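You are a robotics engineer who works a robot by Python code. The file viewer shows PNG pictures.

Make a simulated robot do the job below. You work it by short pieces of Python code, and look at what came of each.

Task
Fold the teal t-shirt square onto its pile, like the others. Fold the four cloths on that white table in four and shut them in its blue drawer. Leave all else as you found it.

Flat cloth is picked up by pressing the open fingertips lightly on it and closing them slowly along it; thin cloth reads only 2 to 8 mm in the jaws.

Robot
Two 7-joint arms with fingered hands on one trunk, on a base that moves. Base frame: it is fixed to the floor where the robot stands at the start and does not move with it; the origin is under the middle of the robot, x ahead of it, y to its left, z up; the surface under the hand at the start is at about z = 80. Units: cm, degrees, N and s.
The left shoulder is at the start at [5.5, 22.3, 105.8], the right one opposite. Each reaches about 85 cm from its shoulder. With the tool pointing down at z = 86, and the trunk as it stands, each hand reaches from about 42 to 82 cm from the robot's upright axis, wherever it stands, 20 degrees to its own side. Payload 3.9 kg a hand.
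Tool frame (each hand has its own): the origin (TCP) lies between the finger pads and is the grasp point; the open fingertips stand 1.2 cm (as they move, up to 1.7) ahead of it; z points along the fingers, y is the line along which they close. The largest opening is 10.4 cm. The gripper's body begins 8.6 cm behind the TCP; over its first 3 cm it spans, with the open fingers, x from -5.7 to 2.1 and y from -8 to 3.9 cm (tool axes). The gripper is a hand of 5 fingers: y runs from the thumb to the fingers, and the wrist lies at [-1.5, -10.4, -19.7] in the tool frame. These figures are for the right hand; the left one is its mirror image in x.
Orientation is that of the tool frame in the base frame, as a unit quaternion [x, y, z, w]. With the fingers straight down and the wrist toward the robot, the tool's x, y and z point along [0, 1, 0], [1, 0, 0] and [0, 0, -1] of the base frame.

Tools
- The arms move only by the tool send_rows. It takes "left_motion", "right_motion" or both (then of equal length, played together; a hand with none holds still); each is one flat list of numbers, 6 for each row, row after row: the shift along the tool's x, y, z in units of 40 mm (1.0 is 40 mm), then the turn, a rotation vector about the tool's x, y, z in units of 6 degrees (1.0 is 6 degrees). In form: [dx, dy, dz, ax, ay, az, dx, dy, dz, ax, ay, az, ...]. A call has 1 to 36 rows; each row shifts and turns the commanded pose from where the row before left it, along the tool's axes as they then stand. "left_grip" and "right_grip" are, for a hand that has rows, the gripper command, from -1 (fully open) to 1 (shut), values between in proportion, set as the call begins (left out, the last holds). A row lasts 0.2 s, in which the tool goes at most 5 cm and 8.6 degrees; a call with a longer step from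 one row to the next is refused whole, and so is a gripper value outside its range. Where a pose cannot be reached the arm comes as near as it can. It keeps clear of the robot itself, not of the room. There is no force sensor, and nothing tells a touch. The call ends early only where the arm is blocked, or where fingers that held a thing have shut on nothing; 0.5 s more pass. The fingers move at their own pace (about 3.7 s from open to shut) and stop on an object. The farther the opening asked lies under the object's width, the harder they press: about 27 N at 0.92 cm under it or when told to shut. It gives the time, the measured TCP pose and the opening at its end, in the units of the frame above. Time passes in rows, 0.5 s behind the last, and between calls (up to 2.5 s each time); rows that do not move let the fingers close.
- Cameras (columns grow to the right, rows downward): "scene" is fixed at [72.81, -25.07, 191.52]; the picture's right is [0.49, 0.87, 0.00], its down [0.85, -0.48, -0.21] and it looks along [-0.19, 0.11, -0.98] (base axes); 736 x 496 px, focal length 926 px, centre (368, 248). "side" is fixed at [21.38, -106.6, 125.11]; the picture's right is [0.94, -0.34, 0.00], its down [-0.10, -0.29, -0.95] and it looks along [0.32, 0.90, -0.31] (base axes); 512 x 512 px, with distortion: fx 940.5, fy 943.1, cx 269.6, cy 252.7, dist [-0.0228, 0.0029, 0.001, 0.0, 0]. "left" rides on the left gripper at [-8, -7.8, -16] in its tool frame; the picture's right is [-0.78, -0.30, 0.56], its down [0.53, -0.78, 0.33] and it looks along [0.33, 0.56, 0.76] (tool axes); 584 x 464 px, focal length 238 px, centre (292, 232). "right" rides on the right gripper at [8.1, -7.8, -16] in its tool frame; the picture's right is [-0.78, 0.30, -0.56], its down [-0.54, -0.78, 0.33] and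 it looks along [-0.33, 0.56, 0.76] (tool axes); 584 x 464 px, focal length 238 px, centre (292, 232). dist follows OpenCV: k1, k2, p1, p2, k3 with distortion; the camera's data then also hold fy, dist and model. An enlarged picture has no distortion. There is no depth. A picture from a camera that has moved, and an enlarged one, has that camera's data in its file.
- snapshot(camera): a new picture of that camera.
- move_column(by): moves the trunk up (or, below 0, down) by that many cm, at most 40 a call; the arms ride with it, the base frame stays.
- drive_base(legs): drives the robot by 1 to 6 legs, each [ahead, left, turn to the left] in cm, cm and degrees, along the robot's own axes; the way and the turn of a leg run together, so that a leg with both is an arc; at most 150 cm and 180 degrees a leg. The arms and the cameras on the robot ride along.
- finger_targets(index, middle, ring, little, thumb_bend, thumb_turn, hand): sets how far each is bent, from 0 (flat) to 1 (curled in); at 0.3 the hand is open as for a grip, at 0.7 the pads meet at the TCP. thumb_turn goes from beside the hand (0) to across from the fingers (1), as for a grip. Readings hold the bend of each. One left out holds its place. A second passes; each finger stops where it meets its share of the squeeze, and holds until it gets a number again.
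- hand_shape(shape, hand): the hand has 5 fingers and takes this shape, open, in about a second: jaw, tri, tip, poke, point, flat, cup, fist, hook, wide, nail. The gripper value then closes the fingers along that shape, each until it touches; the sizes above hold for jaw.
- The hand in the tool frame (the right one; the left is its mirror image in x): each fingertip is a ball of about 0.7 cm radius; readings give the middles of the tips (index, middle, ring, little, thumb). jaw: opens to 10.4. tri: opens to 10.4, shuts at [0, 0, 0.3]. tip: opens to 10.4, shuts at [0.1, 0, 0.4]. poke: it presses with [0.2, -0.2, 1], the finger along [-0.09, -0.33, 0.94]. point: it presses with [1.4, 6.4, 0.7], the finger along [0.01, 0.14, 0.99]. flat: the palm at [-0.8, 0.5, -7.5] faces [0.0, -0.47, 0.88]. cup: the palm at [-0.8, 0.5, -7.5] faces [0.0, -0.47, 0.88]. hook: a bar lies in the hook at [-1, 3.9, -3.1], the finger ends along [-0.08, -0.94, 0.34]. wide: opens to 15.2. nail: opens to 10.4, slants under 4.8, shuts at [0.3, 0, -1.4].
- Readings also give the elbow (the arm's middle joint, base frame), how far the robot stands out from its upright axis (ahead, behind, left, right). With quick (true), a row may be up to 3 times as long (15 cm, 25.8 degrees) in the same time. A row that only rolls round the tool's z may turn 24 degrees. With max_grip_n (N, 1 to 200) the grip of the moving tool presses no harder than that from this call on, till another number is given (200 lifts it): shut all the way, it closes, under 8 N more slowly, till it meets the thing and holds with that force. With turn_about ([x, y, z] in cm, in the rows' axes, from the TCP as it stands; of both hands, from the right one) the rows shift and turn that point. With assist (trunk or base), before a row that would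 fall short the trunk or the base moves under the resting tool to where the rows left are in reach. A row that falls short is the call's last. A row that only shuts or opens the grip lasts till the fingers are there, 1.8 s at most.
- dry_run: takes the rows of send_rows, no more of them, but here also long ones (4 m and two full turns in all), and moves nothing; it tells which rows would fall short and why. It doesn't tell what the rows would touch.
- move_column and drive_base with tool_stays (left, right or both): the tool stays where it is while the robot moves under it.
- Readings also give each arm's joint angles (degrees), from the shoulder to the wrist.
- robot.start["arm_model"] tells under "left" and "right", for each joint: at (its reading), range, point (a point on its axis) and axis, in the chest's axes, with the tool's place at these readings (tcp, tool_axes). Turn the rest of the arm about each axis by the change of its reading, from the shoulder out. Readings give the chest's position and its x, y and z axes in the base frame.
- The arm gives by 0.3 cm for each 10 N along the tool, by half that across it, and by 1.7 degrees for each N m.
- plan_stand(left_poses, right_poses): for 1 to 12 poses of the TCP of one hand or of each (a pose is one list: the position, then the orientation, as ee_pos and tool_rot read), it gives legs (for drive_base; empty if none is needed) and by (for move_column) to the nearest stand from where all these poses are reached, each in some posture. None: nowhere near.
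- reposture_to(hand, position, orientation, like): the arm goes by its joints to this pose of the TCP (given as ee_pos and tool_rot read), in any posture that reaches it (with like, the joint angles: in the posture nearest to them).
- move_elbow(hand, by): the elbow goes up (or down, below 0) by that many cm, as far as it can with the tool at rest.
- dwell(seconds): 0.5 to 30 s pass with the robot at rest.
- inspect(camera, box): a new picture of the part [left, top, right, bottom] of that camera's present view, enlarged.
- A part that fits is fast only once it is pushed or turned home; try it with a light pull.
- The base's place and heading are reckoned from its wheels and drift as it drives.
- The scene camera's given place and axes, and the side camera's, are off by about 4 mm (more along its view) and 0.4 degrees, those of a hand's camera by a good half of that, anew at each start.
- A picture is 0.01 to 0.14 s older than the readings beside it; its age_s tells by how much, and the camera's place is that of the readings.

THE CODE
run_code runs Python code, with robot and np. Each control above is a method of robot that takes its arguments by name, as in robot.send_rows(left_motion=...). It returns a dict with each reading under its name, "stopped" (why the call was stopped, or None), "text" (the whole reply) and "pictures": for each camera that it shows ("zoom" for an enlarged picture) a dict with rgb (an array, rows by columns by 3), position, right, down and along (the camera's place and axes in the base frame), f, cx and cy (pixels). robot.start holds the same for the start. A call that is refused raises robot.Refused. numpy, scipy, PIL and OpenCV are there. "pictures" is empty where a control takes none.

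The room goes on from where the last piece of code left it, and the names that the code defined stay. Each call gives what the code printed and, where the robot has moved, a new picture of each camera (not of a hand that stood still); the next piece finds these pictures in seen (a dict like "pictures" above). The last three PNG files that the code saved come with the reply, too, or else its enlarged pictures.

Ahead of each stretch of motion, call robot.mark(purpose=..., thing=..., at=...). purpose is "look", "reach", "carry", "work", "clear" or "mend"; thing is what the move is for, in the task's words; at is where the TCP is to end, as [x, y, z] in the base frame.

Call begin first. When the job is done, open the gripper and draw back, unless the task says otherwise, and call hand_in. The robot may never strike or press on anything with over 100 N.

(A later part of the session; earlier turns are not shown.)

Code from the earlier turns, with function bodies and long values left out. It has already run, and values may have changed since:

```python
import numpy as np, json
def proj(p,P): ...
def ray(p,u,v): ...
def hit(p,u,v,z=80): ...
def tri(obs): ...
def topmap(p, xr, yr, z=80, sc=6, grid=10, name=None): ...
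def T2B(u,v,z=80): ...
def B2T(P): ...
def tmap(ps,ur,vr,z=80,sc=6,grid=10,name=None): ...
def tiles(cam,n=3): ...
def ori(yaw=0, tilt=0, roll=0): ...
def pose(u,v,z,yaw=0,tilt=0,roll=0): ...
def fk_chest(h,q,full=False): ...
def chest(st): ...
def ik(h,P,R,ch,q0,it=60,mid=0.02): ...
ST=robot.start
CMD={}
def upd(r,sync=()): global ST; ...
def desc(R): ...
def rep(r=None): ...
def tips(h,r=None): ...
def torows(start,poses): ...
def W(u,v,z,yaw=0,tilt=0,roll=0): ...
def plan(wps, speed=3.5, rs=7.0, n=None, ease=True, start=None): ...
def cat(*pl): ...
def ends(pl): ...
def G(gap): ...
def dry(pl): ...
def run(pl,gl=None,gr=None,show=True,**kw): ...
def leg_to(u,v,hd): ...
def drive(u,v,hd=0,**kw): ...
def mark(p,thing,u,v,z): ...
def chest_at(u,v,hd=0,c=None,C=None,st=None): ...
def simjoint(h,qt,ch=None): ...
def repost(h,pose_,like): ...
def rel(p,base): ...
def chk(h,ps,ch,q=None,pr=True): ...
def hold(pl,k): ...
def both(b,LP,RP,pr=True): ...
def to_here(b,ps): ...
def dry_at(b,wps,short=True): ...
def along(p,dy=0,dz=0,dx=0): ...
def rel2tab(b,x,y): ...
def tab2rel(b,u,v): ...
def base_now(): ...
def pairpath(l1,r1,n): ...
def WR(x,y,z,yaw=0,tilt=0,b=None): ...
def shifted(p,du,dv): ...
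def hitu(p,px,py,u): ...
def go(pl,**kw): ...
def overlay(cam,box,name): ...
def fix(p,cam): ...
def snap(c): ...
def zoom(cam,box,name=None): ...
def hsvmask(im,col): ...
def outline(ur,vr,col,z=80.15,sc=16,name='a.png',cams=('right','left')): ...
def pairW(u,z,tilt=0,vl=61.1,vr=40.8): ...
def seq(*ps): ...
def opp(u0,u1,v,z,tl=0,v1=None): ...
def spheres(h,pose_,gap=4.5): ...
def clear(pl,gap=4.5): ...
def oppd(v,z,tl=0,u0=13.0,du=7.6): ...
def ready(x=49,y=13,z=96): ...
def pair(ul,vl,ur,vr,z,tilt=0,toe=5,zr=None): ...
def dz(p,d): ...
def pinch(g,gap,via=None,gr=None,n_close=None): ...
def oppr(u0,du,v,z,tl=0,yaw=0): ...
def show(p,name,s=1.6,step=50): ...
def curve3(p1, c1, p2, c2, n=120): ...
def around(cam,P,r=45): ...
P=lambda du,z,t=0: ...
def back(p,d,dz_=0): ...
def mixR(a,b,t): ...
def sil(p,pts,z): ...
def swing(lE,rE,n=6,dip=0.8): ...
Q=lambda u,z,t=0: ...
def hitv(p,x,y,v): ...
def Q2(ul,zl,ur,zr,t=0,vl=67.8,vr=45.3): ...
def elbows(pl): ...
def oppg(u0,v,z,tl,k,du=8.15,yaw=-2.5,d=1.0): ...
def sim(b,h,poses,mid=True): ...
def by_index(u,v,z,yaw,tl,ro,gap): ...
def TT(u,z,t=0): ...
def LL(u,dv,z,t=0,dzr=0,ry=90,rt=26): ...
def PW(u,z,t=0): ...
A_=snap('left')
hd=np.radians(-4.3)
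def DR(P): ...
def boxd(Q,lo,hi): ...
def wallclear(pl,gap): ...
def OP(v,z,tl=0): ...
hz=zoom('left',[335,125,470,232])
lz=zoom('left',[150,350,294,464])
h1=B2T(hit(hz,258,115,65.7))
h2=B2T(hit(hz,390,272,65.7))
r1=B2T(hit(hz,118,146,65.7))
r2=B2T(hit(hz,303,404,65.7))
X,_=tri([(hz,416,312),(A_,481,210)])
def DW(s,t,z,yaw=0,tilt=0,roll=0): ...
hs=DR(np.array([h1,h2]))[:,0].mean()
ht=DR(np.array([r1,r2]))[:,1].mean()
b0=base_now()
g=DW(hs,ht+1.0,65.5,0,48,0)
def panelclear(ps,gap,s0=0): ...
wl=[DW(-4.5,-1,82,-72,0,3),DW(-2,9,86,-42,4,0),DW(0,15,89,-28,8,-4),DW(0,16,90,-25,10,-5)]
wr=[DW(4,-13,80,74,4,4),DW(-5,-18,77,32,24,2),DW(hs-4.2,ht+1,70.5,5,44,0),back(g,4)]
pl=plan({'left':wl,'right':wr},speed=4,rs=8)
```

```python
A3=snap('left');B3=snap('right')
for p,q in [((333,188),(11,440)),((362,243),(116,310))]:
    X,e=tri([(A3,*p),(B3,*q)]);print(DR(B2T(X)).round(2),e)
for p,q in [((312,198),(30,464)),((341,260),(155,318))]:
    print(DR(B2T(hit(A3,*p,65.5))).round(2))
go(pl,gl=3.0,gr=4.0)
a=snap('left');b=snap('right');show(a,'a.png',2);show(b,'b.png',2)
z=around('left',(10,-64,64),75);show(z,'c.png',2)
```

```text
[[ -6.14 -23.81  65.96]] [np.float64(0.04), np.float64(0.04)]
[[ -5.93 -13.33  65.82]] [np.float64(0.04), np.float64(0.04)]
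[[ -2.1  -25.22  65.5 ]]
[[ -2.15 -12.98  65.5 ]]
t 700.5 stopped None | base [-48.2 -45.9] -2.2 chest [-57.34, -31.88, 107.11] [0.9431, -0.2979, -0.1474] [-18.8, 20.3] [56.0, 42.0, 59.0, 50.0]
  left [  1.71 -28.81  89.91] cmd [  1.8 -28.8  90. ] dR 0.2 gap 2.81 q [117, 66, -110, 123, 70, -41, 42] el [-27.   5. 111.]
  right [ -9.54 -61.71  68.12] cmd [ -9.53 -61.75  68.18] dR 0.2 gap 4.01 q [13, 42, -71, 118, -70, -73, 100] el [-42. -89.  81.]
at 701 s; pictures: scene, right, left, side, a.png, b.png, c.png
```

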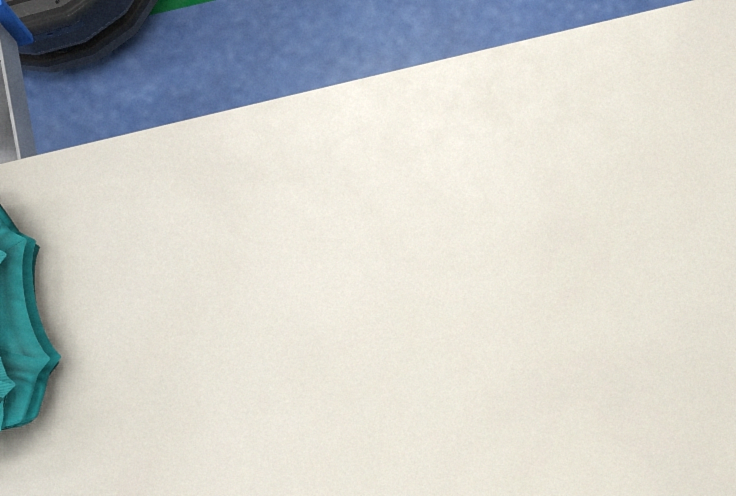

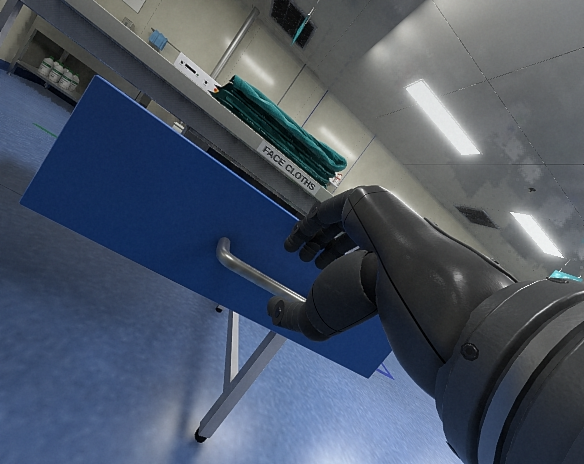

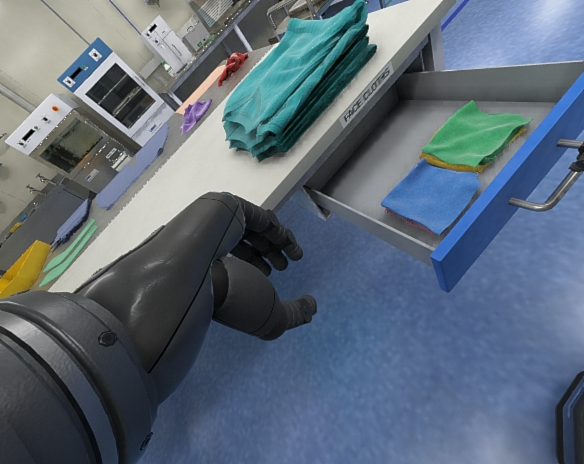

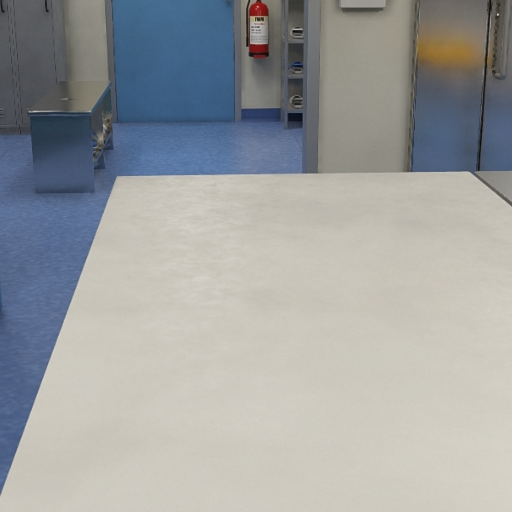

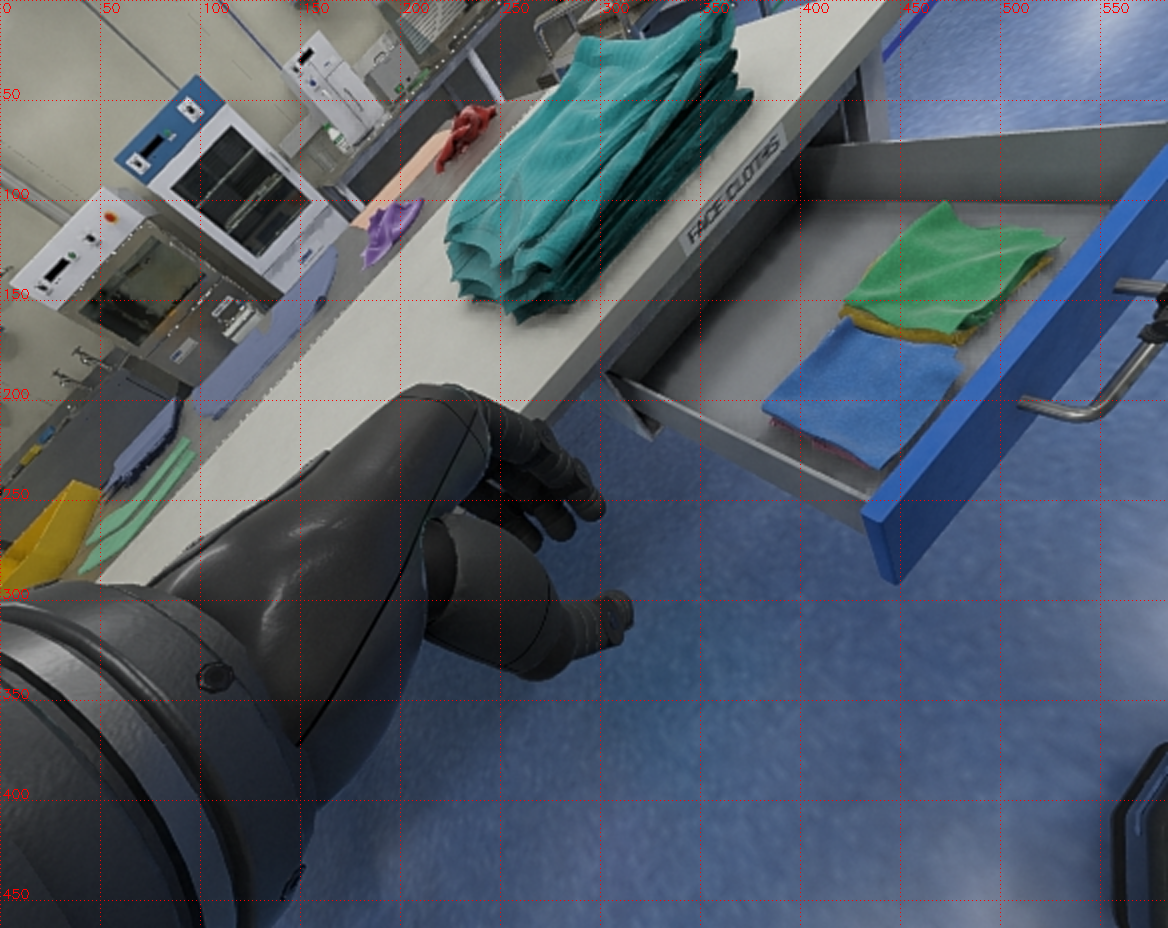

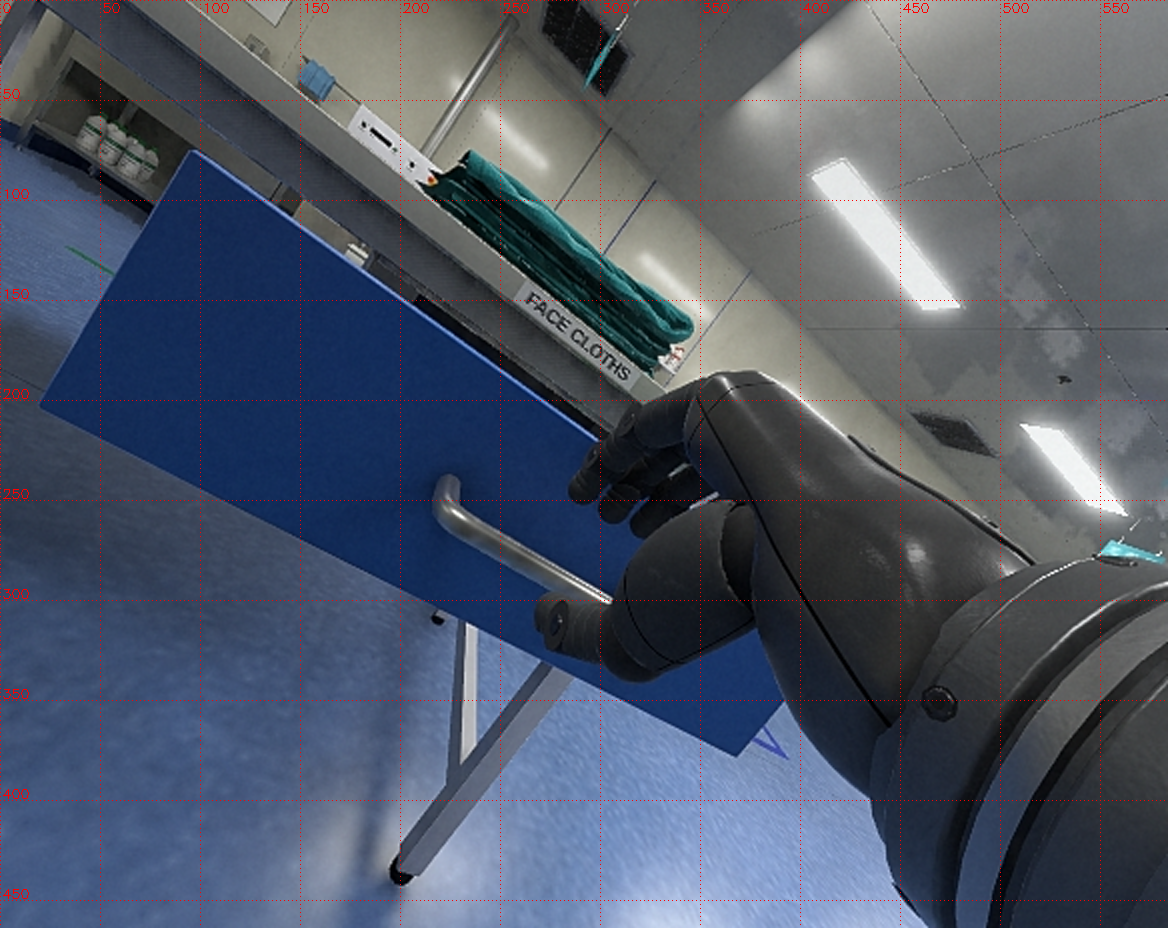

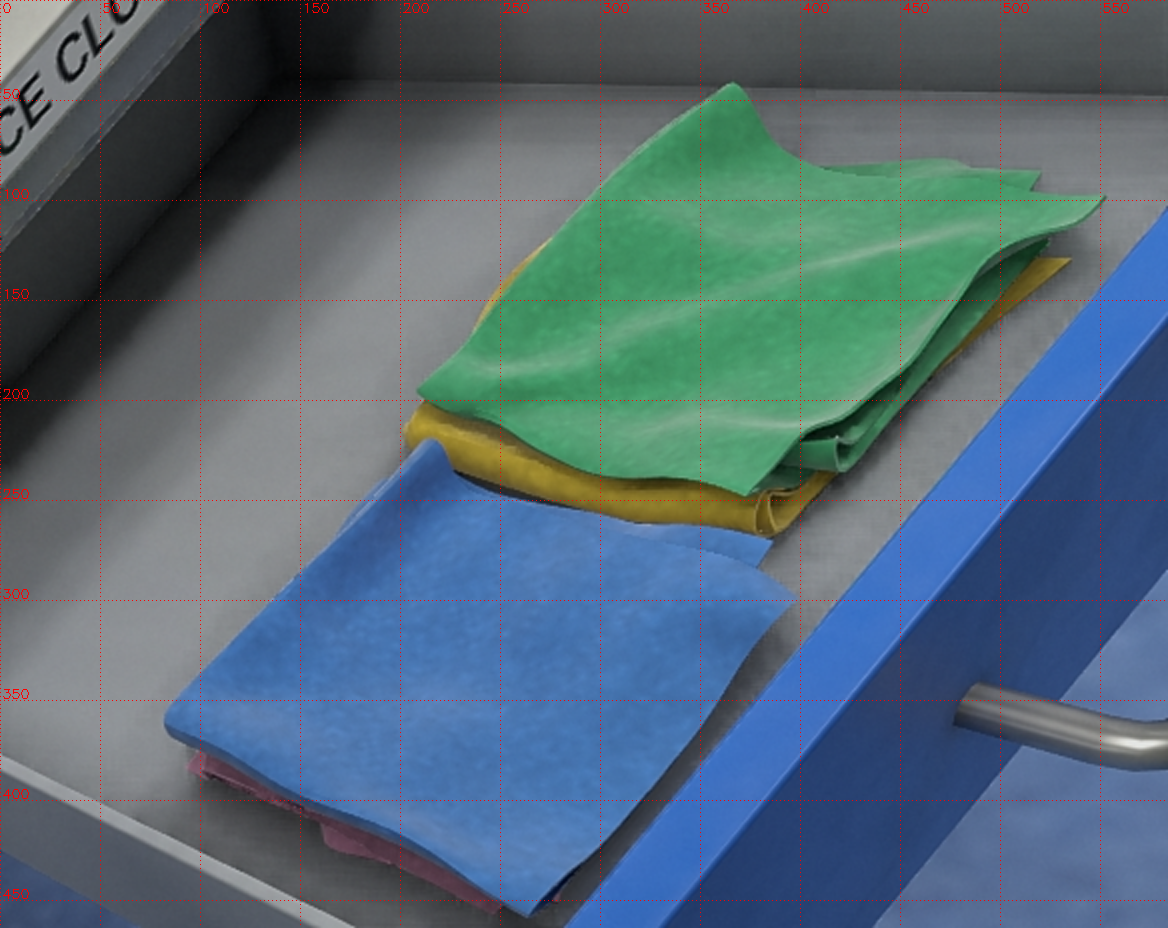

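```python
print(CMD)
print(g)
print(hs,ht)
for c in ('left','right','scene','side'):
    p=robot.snapshot(camera=c)
```

```text
{'left': (array([ -5.8130461 , -28.25953778,  90.        ]), Rotation.from_matrix(array([[ 0.70903674,  0.70241457,  0.06229507],
                            [ 0.69992845, -0.69026088, -0.18341234],
                            [-0.08583165,  0.17364818, -0.98106026]]))), 'right': (array([-25.3844101 , -57.08807871,  68.17652243]), Rotation.from_matrix(array([[ 3.33806859e-01,  6.30750273e-01,  7.00519146e-01],
                            [ 9.42641491e-01, -2.23360386e-01, -2.48066840e-01],
                            [-1.66533454e-16,  7.43144825e-01, -6.69130606e-01]])))}
(array([-22.58233351, -58.08034607,  65.5       ]), Rotation.from_matrix(array([[ 3.33806859e-01,  6.30750273e-01,  7.00519146e-01],
                            [ 9.42641491e-01, -2.23360386e-01, -2.48066840e-01],
                            [-5.55111512e-17,  7.43144825e-01, -6.69130606e-01]])))
-5.853035733429923 -18.708034357167836
at 701 s; pictures: none, as the robot has not moved
```

```python
show(snap('left'),'l.png',1.5);show(snap('right'),'r.png',1.5);show(snap('scene'),'s.png',1.3)
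print(ST if len(str(ST))<1500 else list(ST))
```

```text
['stopped', 'text', 'time_s', 'left_ee_pos', 'left_tool_rot', 'left_finger_gap', 'left_shape', 'left_bend', 'left_fingertips', 'left_joint angles', 'left_elbow', 'right_ee_pos', 'right_tool_rot', 'right_finger_gap', 'right_shape', 'right_bend', 'right_fingertips', 'right_joint angles', 'right_elbow', "left joints allow a turn about the tool's z of", "right joints allow a turn about the tool's z of", 'trunk travel left (down, up)', 'robot x, y, heading', 'stands out', 'chest position', 'chest axes', 'pictures']
at 701 s; pictures: l.png, r.png, s.png
```

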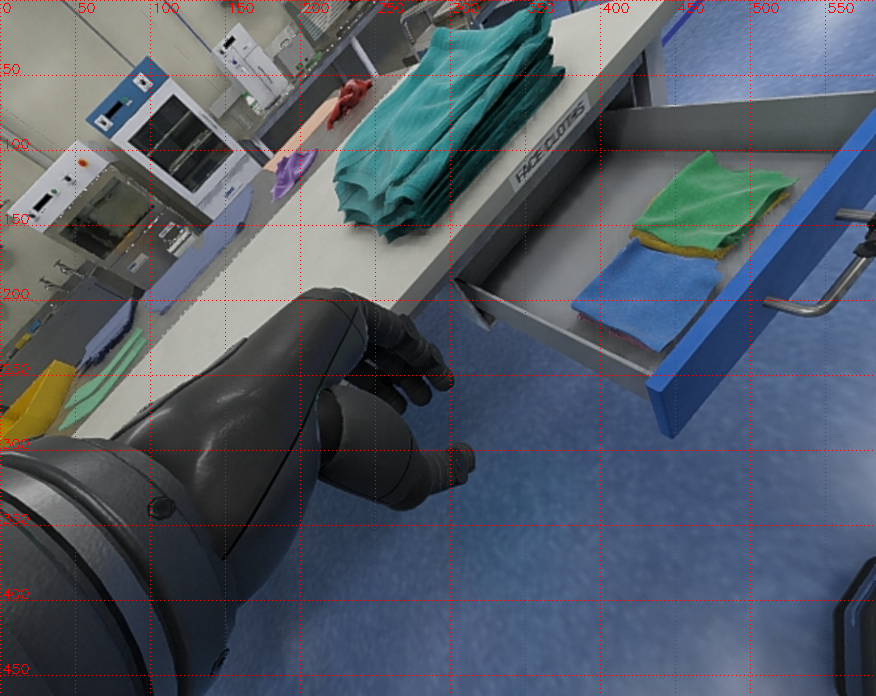

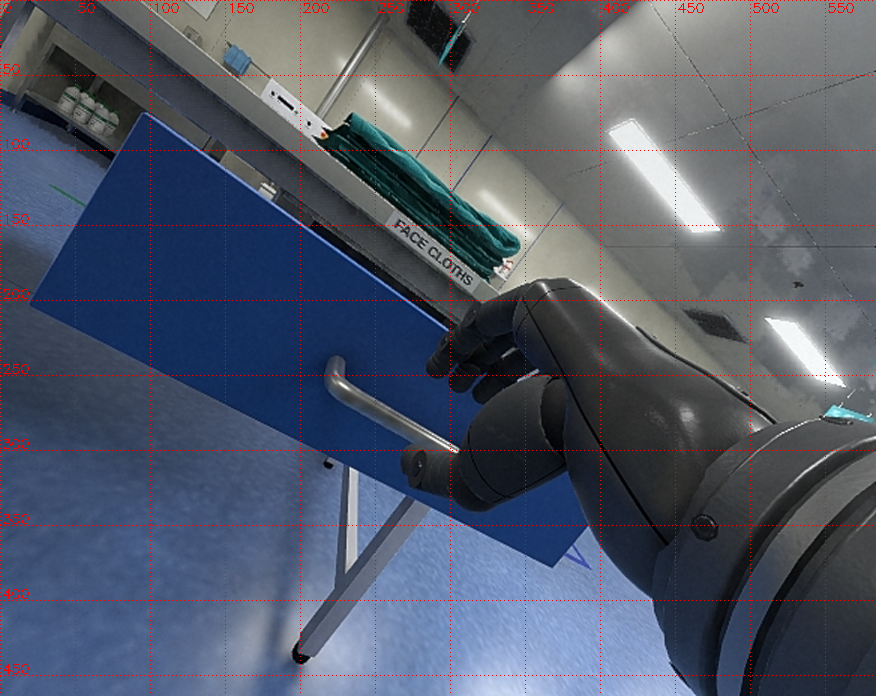

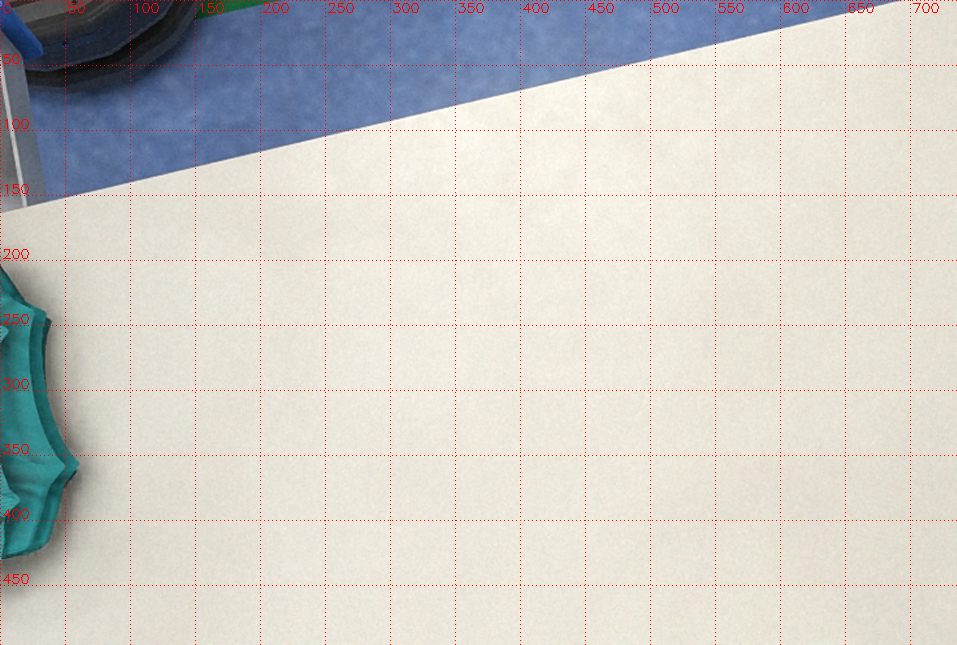

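```python
g=DW(-5.95,ht+1.0,65.7,0,48,0)
print(panelclear([g],4.0),panelclear([g],1.2))
robot.mark(purpose='reach',thing='blue drawer handle',at=[float(x) for x in g[0].round(1)])
run(plan({'right':[g]},speed=2.0))
run(hold({'right':[g]},6) if False else {'right':[g]*6},gr=0,max_grip_n=8)
print(ST['right_finger_gap'],ST['right_fingertips'])
show(snap('right'),'r.png',1.5)
```

```text
[1.] [2.]
t 701.8 stopped None | base [-48.2 -45.9] -2.2 chest [-57.29, -31.89, 107.02] [0.9429, -0.2979, -0.1488] [-18.8, 20.3] [56.0, 42.0, 59.0, 49.0]
  left [  1.73 -28.79  89.91] cmd [  1.8 -28.8  90. ] dR 0.2 gap 2.81 q [117, 66, -110, 123, 70, -41, 42] el [-27.   5. 111.]
  right [ -6.61 -61.94  65.7 ] cmd [ -6.66 -61.96  65.7 ] dR 0.2 gap 4.01 q [17, 40, -71, 111, -69, -70, 104] el [-40. -88.  81.]
t 704.6 stopped None | base [-48.2 -45.9] -2.2 chest [-57.28, -31.89, 107.02] [0.9429, -0.2979, -0.1489] [-18.8, 20.3] [56.0, 42.0, 59.0, 49.0]
  left [  1.74 -28.79  89.9 ] cmd [  1.8 -28.8  90. ] dR 0.2 gap 2.81 q [117, 66, -110, 123, 70, -41, 42] el [-27.   5. 111.]
  right [ -6.58 -61.94  65.72] cmd [ -6.66 -61.96  65.7 ] dR 0.2 gap 0.77 q [17, 40, -71, 111, -69, -70, 104] el [-40. -88.  81.]
0.77 [[0.6, 0.9, 0.43], [-1.08, 1.05, 0.42], [-2.81, 1.01, 0.05], [-4.2, 0.58, -1.19], [0.16, -1.32, 0.2]]
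at 705 s; pictures: scene, right, side, r.png
```

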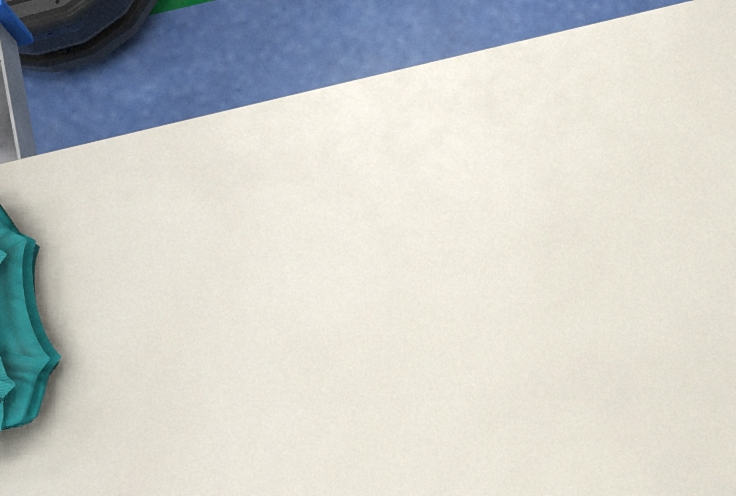

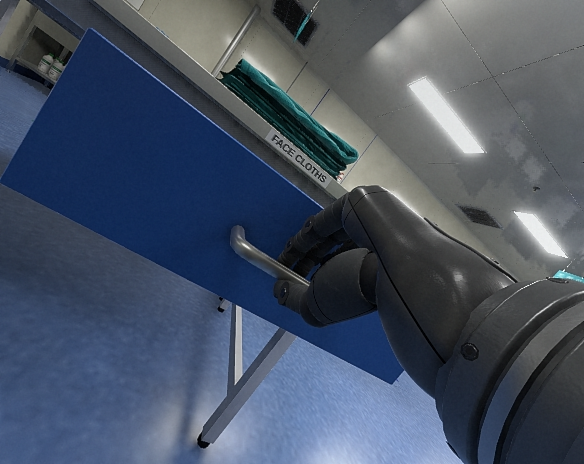

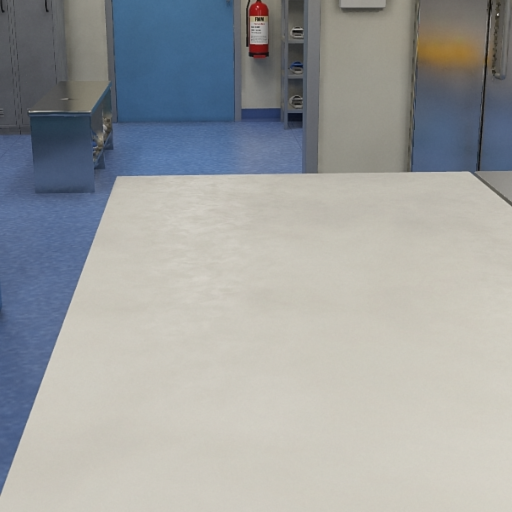

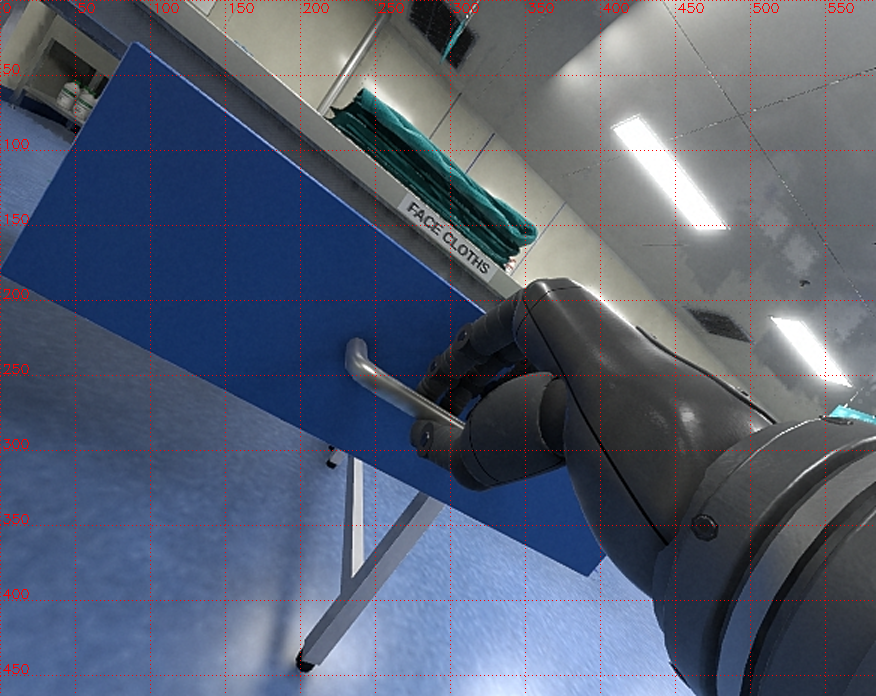

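```python
e=DW(-5.95+27.8,ht+1.0,65.7,0,50,0)
pl=plan({'right':[e]},speed=2.0)
dry(pl)
robot.mark(purpose='work',thing='blue drawer',at=[float(x) for x in DW(24.3,ht+1,65.7)[0].round(1)])
run(pl)
print(ST['right_finger_gap'],ST['right_fingertips'])
show(snap('right'),'r.png',1.5);show(snap('left'),'l.png',1.5)
```

```text
t 708.2 stopped None | base [-48.2 -45.9] -2.2 chest [-57.12, -31.95, 107.06] [0.9427, -0.2979, -0.1501] [-18.8, 20.3] [72.0, 42.0, 59.0, 40.0]
  left [  1.81 -28.75  89.88] cmd [  1.8 -28.8  90. ] dR 0.2 gap 2.81 q [117, 66, -110, 123, 70, -42, 42] el [-27.   5. 111.]
  right [ 21.09 -64.07  65.44] cmd [ 21.06 -64.05  65.7 ] dR 0.3 gap 0.62 q [46, 20, -64, 61, -64, -42, 117] el [-25. -79.  82.]
0.62 [[0.65, 0.16, 0.2], [-1.02, 0.49, 0.23], [-2.86, 0.86, -0.12], [-4.19, 0.52, -1.17], [-0.02, -1.41, 0.32]]
at 708 s; pictures: scene, right, side, r.png, l.png
```

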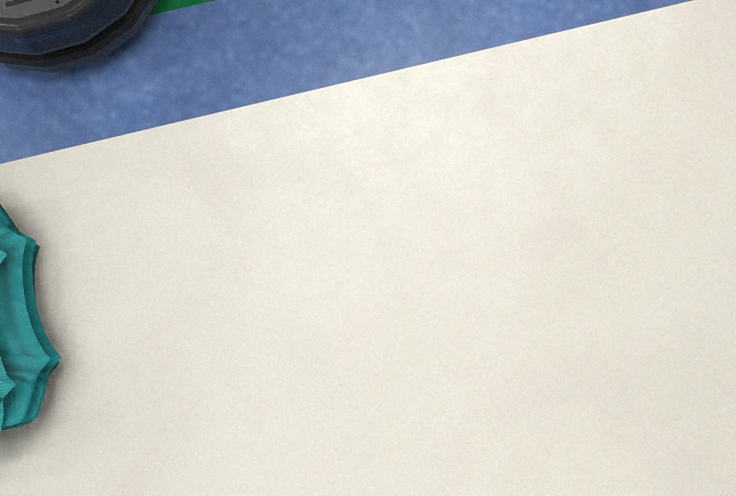

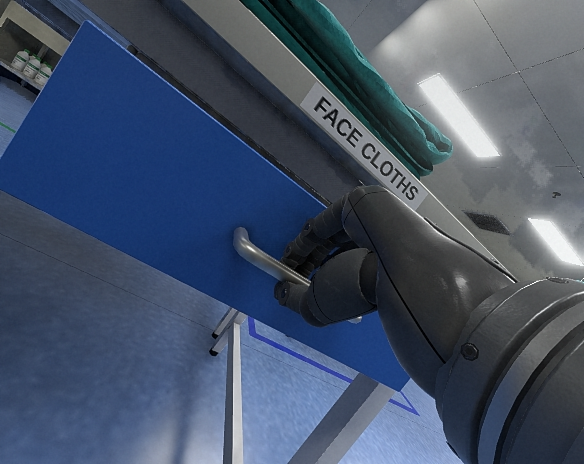

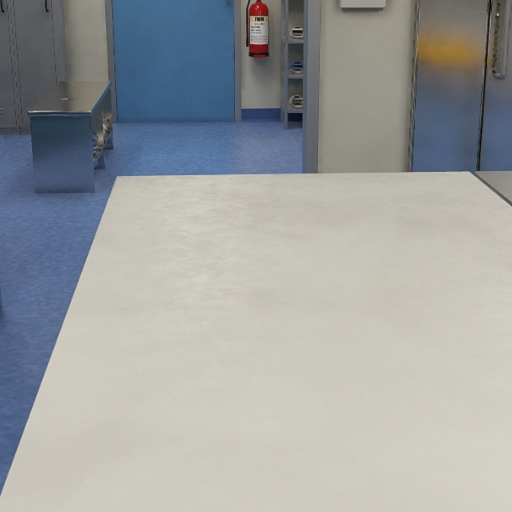

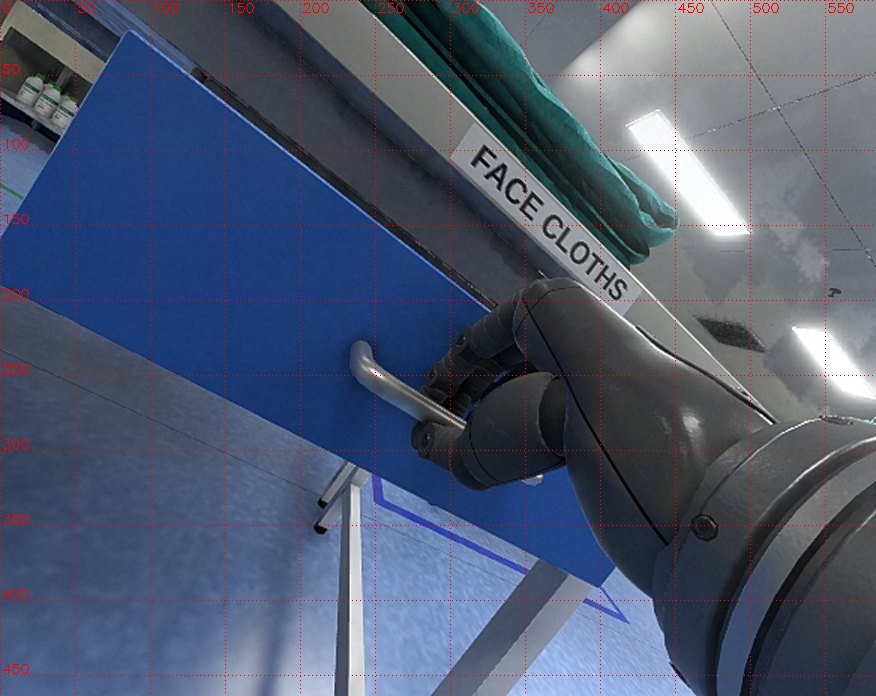

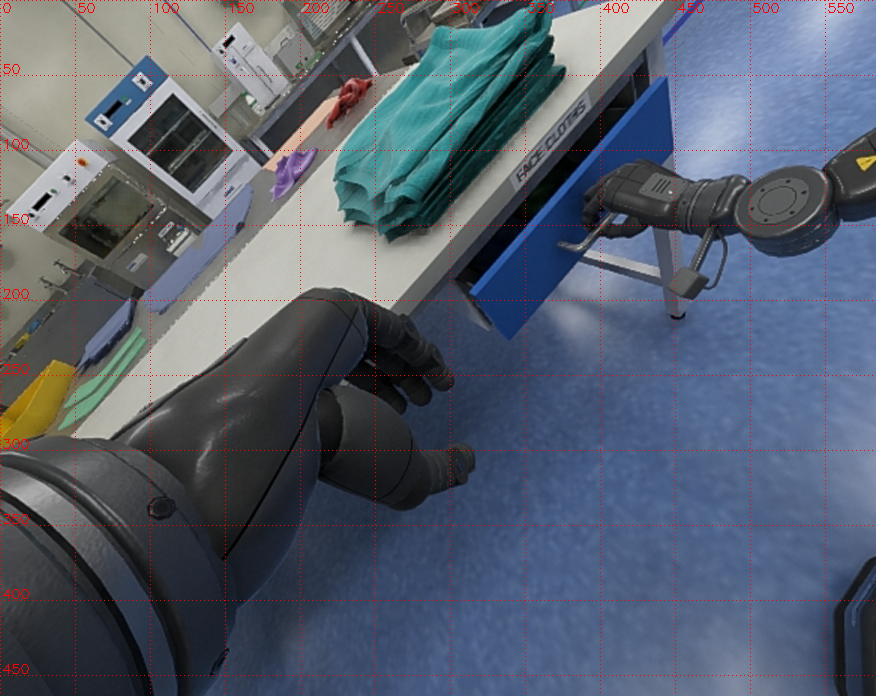

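```python
pz=zoom('left',[285,165,365,229]);show(pz,'a.png',1.6)
pz2=zoom('left',[385,25,475,97]);show(pz2,'b.png',1.6)
pr=zoom('right',[70,0,220,119]);show(pr,'c.png',1.6)
```

```text
at 708 s; pictures: a.png, b.png, c.png
```

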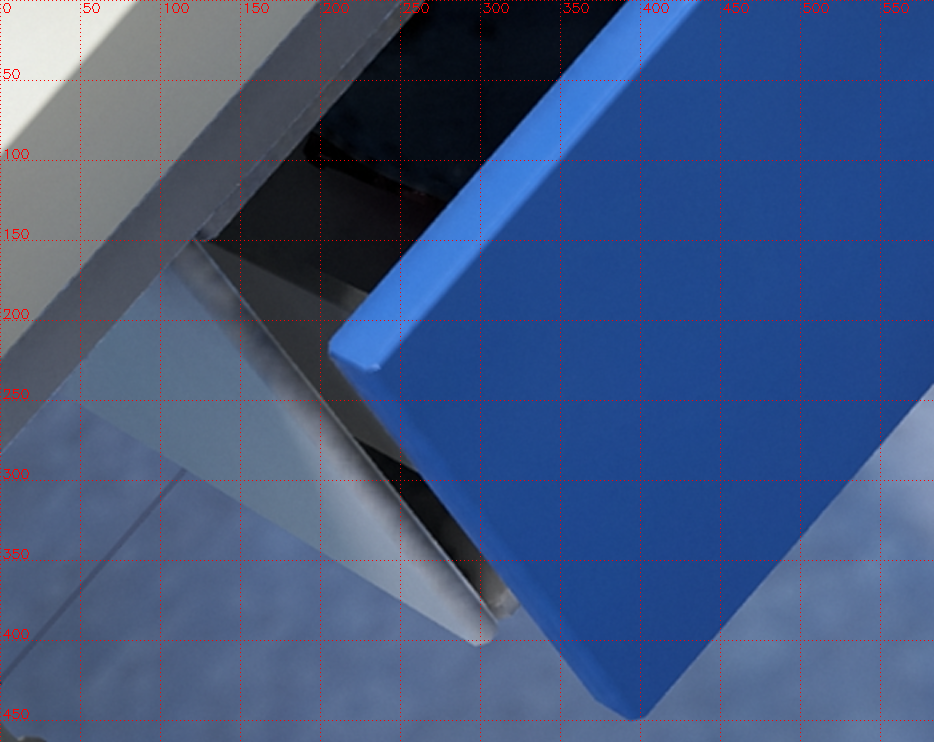

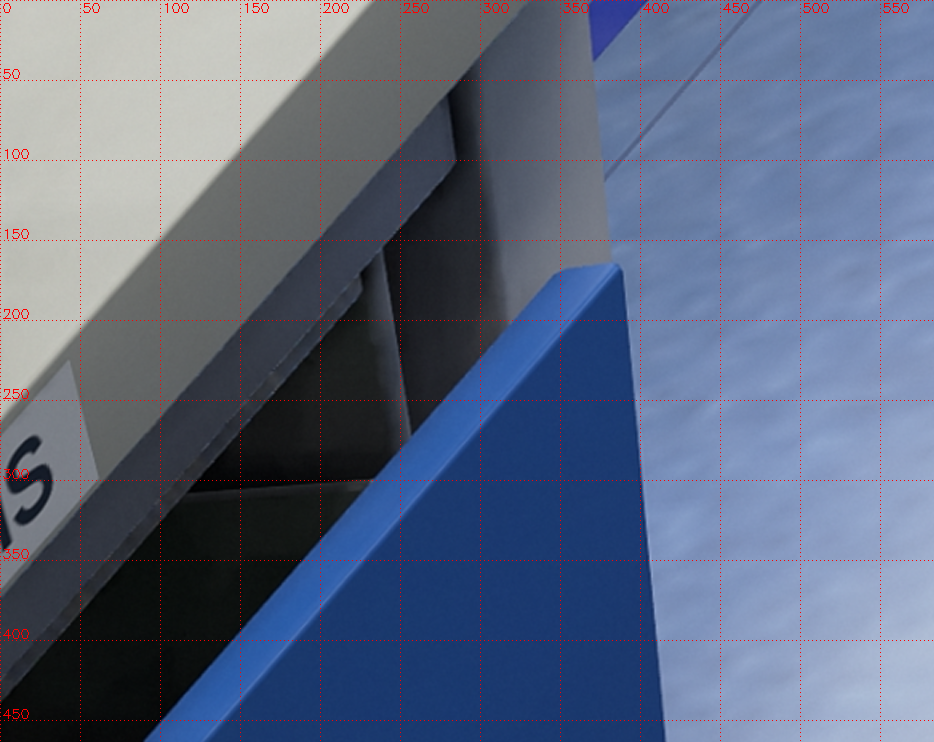

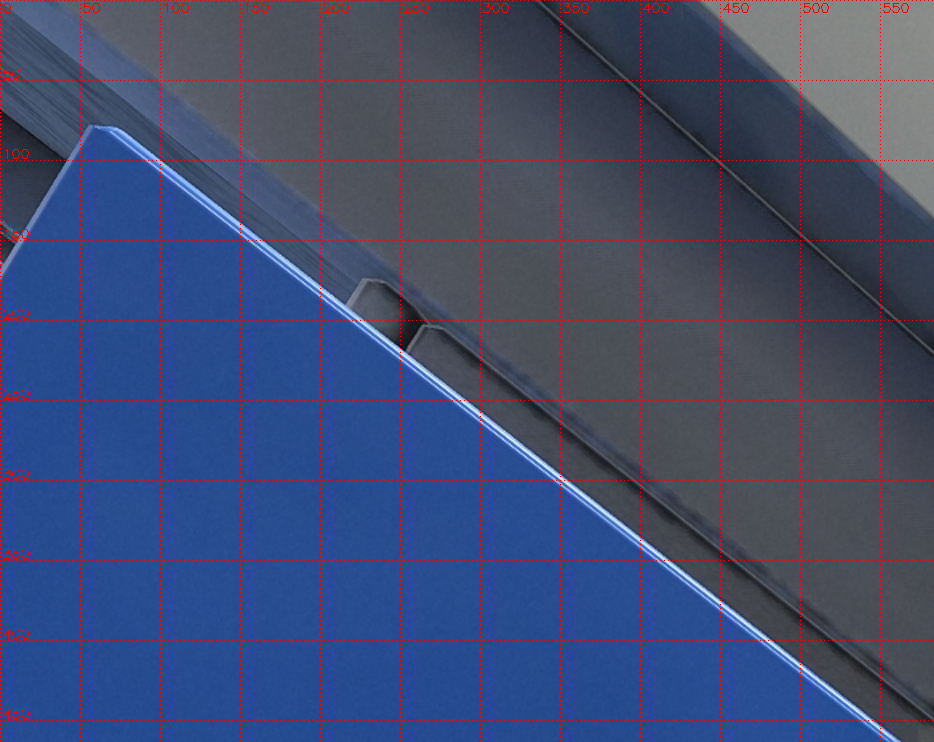

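```python
def hitz(p,u,v,z): return DR(B2T(hit(p,u,v,z)))[0].round(2)
def hitt(p,u,v,t):
    a=DR(B2T(hit(p,u,v,80)))[0];b=DR(B2T(hit(p,u,v,60)))[0];k=(t-a[1])/(b[1]-a[1]);return (a+k*(b-a)).round(2)
for t in (2,2.5,3):
    print(t,'panel top in',hitt(pz,206,217,t),'top out',hitt(pz,236,230,t),'bot in',hitt(pz,372,434,t),'bot out',hitt(pz,400,450,t))
    print('   housing bot',hitt(pz,302,402,t),'top',hitt(pz,112,170,t))
for z in (58,59,60):print(z,hitz(pz,372,434,z),hitz(pz,302,402,z),hitz(pz,312,392,z))
print(DR(B2T(np.array(ST['right_ee_pos']))))
```

```text
2 panel top in [28.79  2.   69.47] top out [27.09  2.   69.67] bot in [28.74  2.   56.43] bot out [27.18  2.   56.52]
   housing bot [33.66  2.   55.1 ] top [34.21  2.   69.36]
2.5 panel top in [27.12  2.5  70.92] top out [25.49  2.5  71.11] bot in [27.07  2.5  58.41] bot out [25.57  2.5  58.49]
   housing bot [31.79  2.5  57.12] top [32.33  2.5  70.81]
3 panel top in [25.46  3.   72.36] top out [23.89  3.   72.54] bot in [25.41  3.   60.38] bot out [23.97  3.   60.47]
   housing bot [29.93  3.   59.15] top [30.44  3.   72.26]
58 [27.42  2.4  58.  ] [30.99  2.72 58.  ] [30.94  2.19 58.  ]
59 [26.57  2.65 59.  ] [30.07  2.96 59.  ] [30.02  2.45 59.  ]
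60 [25.73  2.9  60.  ] [29.15  3.21 60.  ] [29.1   2.71 60.  ]
[[ 21.87799823 -17.732269    65.44      ]]
at 708 s; pictures: none, as the robot has not moved
```

```python
e=DW(21.85+3.4,ht+1.0,65.6,0,50,0)
pl=plan({'right':[e]},speed=1.0)
dry(pl)
robot.mark(purpose='work',thing='blue drawer',at=[float(x) for x in e[0].round(1)])
run(pl)
print(ST['right_finger_gap'],ST['right_fingertips'],DR(B2T(np.array(ST['right_ee_pos']))))
pz=zoom('left',[285,165,365,229]);show(pz,'a.png',1.6)
pz2=zoom('left',[385,25,475,97]);show(pz2,'b.png',1.6)
pr=zoom('right',[70,0,220,119]);show(pr,'c.png',1.6)
```

```text
t 709.5 stopped None | base [-48.2 -45.9] -2.2 chest [-57.07, -31.96, 107.06] [0.9427, -0.2978, -0.1505] [-18.8, 20.3] [75.0, 42.0, 59.0, 37.0]
  left [  1.82 -28.75  89.87] cmd [  1.8 -28.8  90. ] dR 0.2 gap 2.81 q [117, 66, -110, 123, 70, -42, 42] el [-27.   5. 111.]
  right [ 24.59 -64.33  65.41] cmd [ 24.45 -64.3   65.6 ] dR 0.3 gap 0.61 q [51, 16, -64, 49, -68, -38, 125] el [-22. -76.  83.]
0.61 [[0.61, 0.35, 0.16], [-1.02, 0.49, 0.23], [-2.86, 0.86, -0.12], [-4.19, 0.52, -1.17], [-0.15, -1.22, 0.35]] [[ 25.38869559 -17.73025884  65.41      ]]
at 710 s; pictures: scene, right, side, a.png, b.png, c.png
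```

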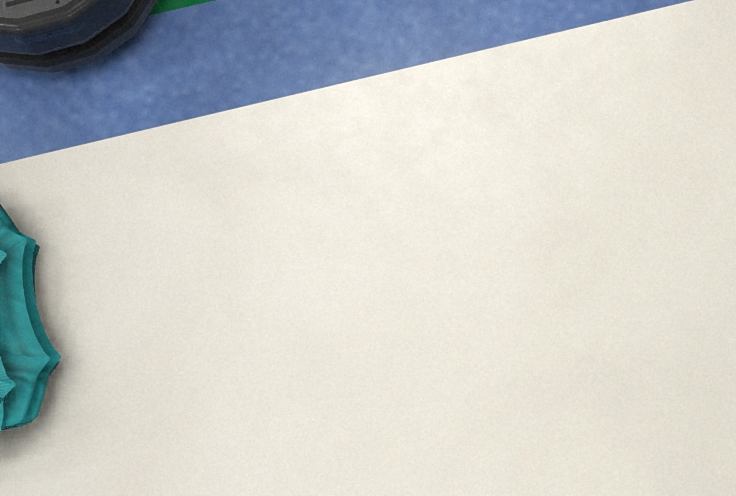

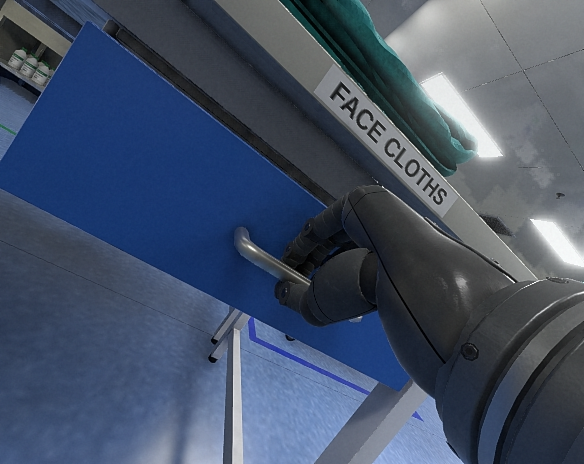

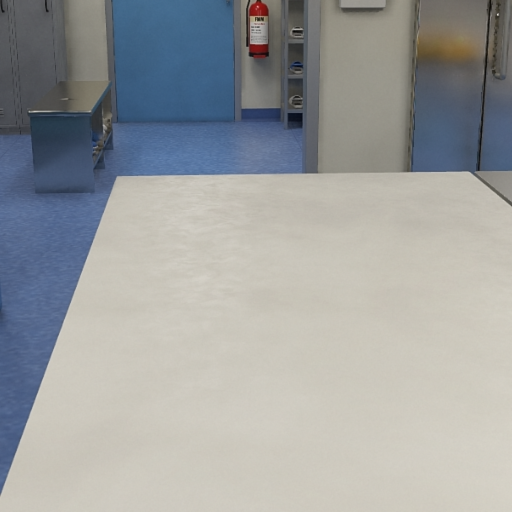

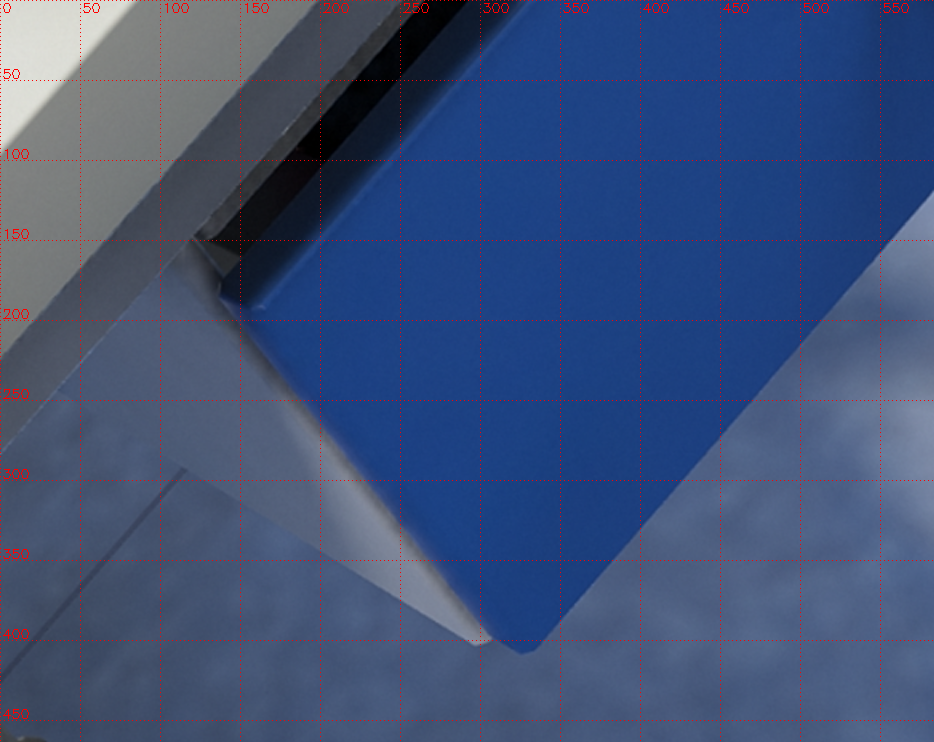

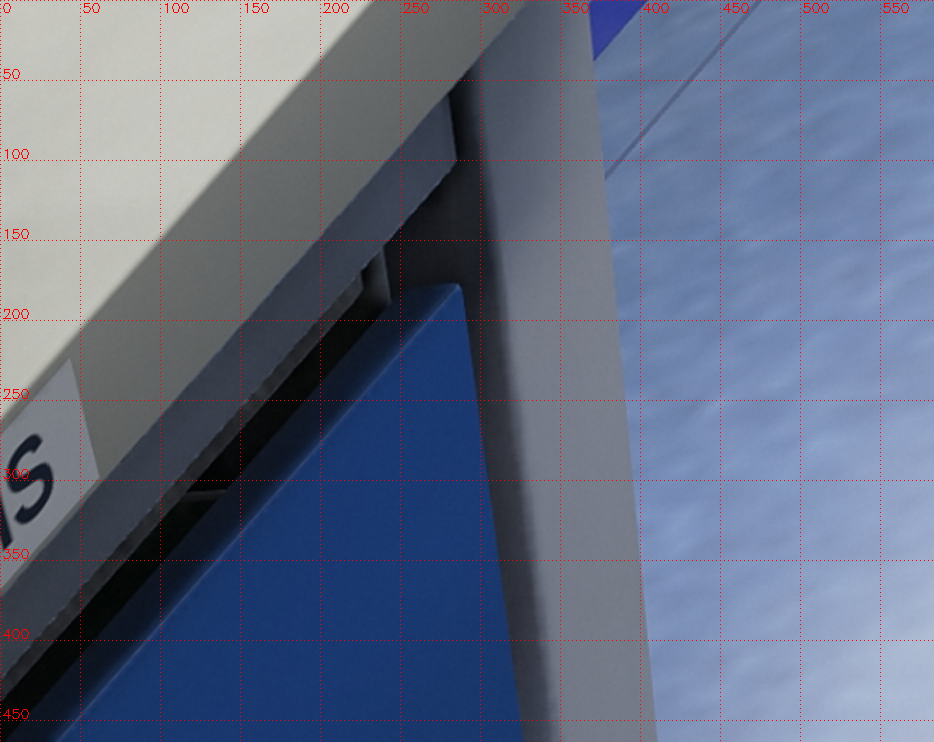

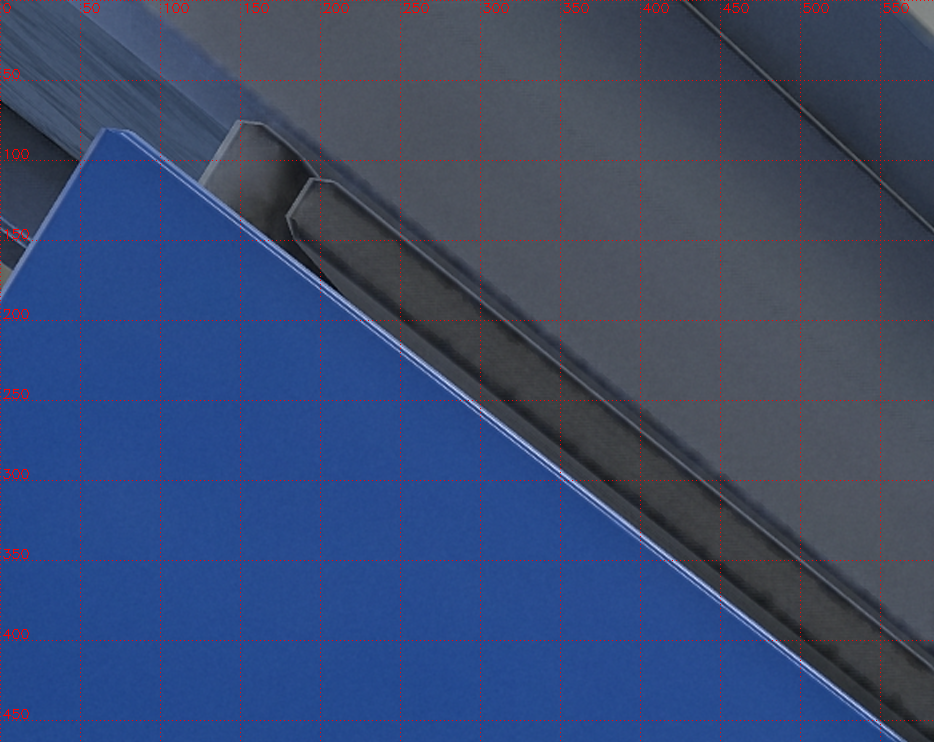

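```python
X,er=tri([(pz,162,192),(pr,67,80)]);print('panel outer top-left',DR(B2T(X)).round(2),er)
def rayplane(p1,a,b,p2,c):
    n=np.cross(ray(p1,*a),ray(p1,*b));d=ray(p2,*c);k=n@(p1['position']-p2['position'])/(n@d);return DR(B2T(p2['position']+k*d))[0].round(2)
print('housing outer',rayplane(pz,(108,168),(297,402),pr,(150,77)))
print('housing inner',rayplane(pz,(127,152),(313,391),pr,(165,78)))
Q=DR(B2T(X))[0]
print('panel inner',hitz(pz,137,182,Q[2]),hitz(pz,162,192,Q[2]))
print('right side: panel inner/outer',hitz(pz2,250,183,Q[2]),hitz(pz2,286,179,Q[2]),'housing edge at same z',hitz(pz2,243,183,Q[2]))
```

```text
panel outer top-left [[28.65  2.6  71.71]] [np.float64(0.12), np.float64(0.12)]
housing outer [30.96  2.93 73.01]
housing inner [30.21  2.33 73.05]
panel inner [29.77  2.79 71.71] [28.52  2.71 71.71]
right side: panel inner/outer [ 30.02 -40.66  71.71] [ 28.61 -40.61  71.71] housing edge at same z [ 30.33 -40.71  71.71]
at 710 s; pictures: none, as the robot has not moved
```

```python
e=DW(25.25+1.1,ht+1.0,65.55,0,50,0)
pl=plan({'right':[e]},n=3)
dry(pl)
robot.mark(purpose='work',thing='blue drawer',at=[float(x) for x in e[0].round(1)])
run(pl)
print(ST['right_finger_gap'],ST['right_fingertips'],DR(B2T(np.array(ST['right_ee_pos']))))
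pzb=zoom('left',[285,165,365,229]);show(pzb,'a.png',1.6)
pz2b=zoom('left',[385,25,475,97]);show(pz2b,'b.png',1.6)
prb=zoom('right',[70,0,220,119]);show(prb,'c.png',1.6)
```

```text
t 710.5 stopped None | base [-48.2 -45.8] -2.2 chest [-57.14, -31.92, 107.05] [0.9428, -0.2978, -0.15] [-18.8, 20.3] [76.0, 42.0, 59.0, 36.0]
  left [  1.81 -28.73  89.87] cmd [  1.8 -28.8  90. ] dR 0.2 gap 2.81 q [117, 66, -110, 123, 70, -42, 42] el [-27.   5. 111.]
  right [ 25.41 -64.24  65.24] cmd [ 25.55 -64.38  65.55] dR 0.0 gap 0.66 q [52, 14, -65, 44, -71, -37, 128] el [-21. -75.  84.]
0.66 [[0.62, 0.17, 0.2], [-1.02, 0.49, 0.23], [-2.86, 0.86, -0.12], [-4.3, 0.38, -1.22], [-0.15, -1.22, 0.35]] [[ 26.2050565  -17.57908061  65.24      ]]
at 712 s; pictures: scene, right, side, a.png, b.png, c.png
```

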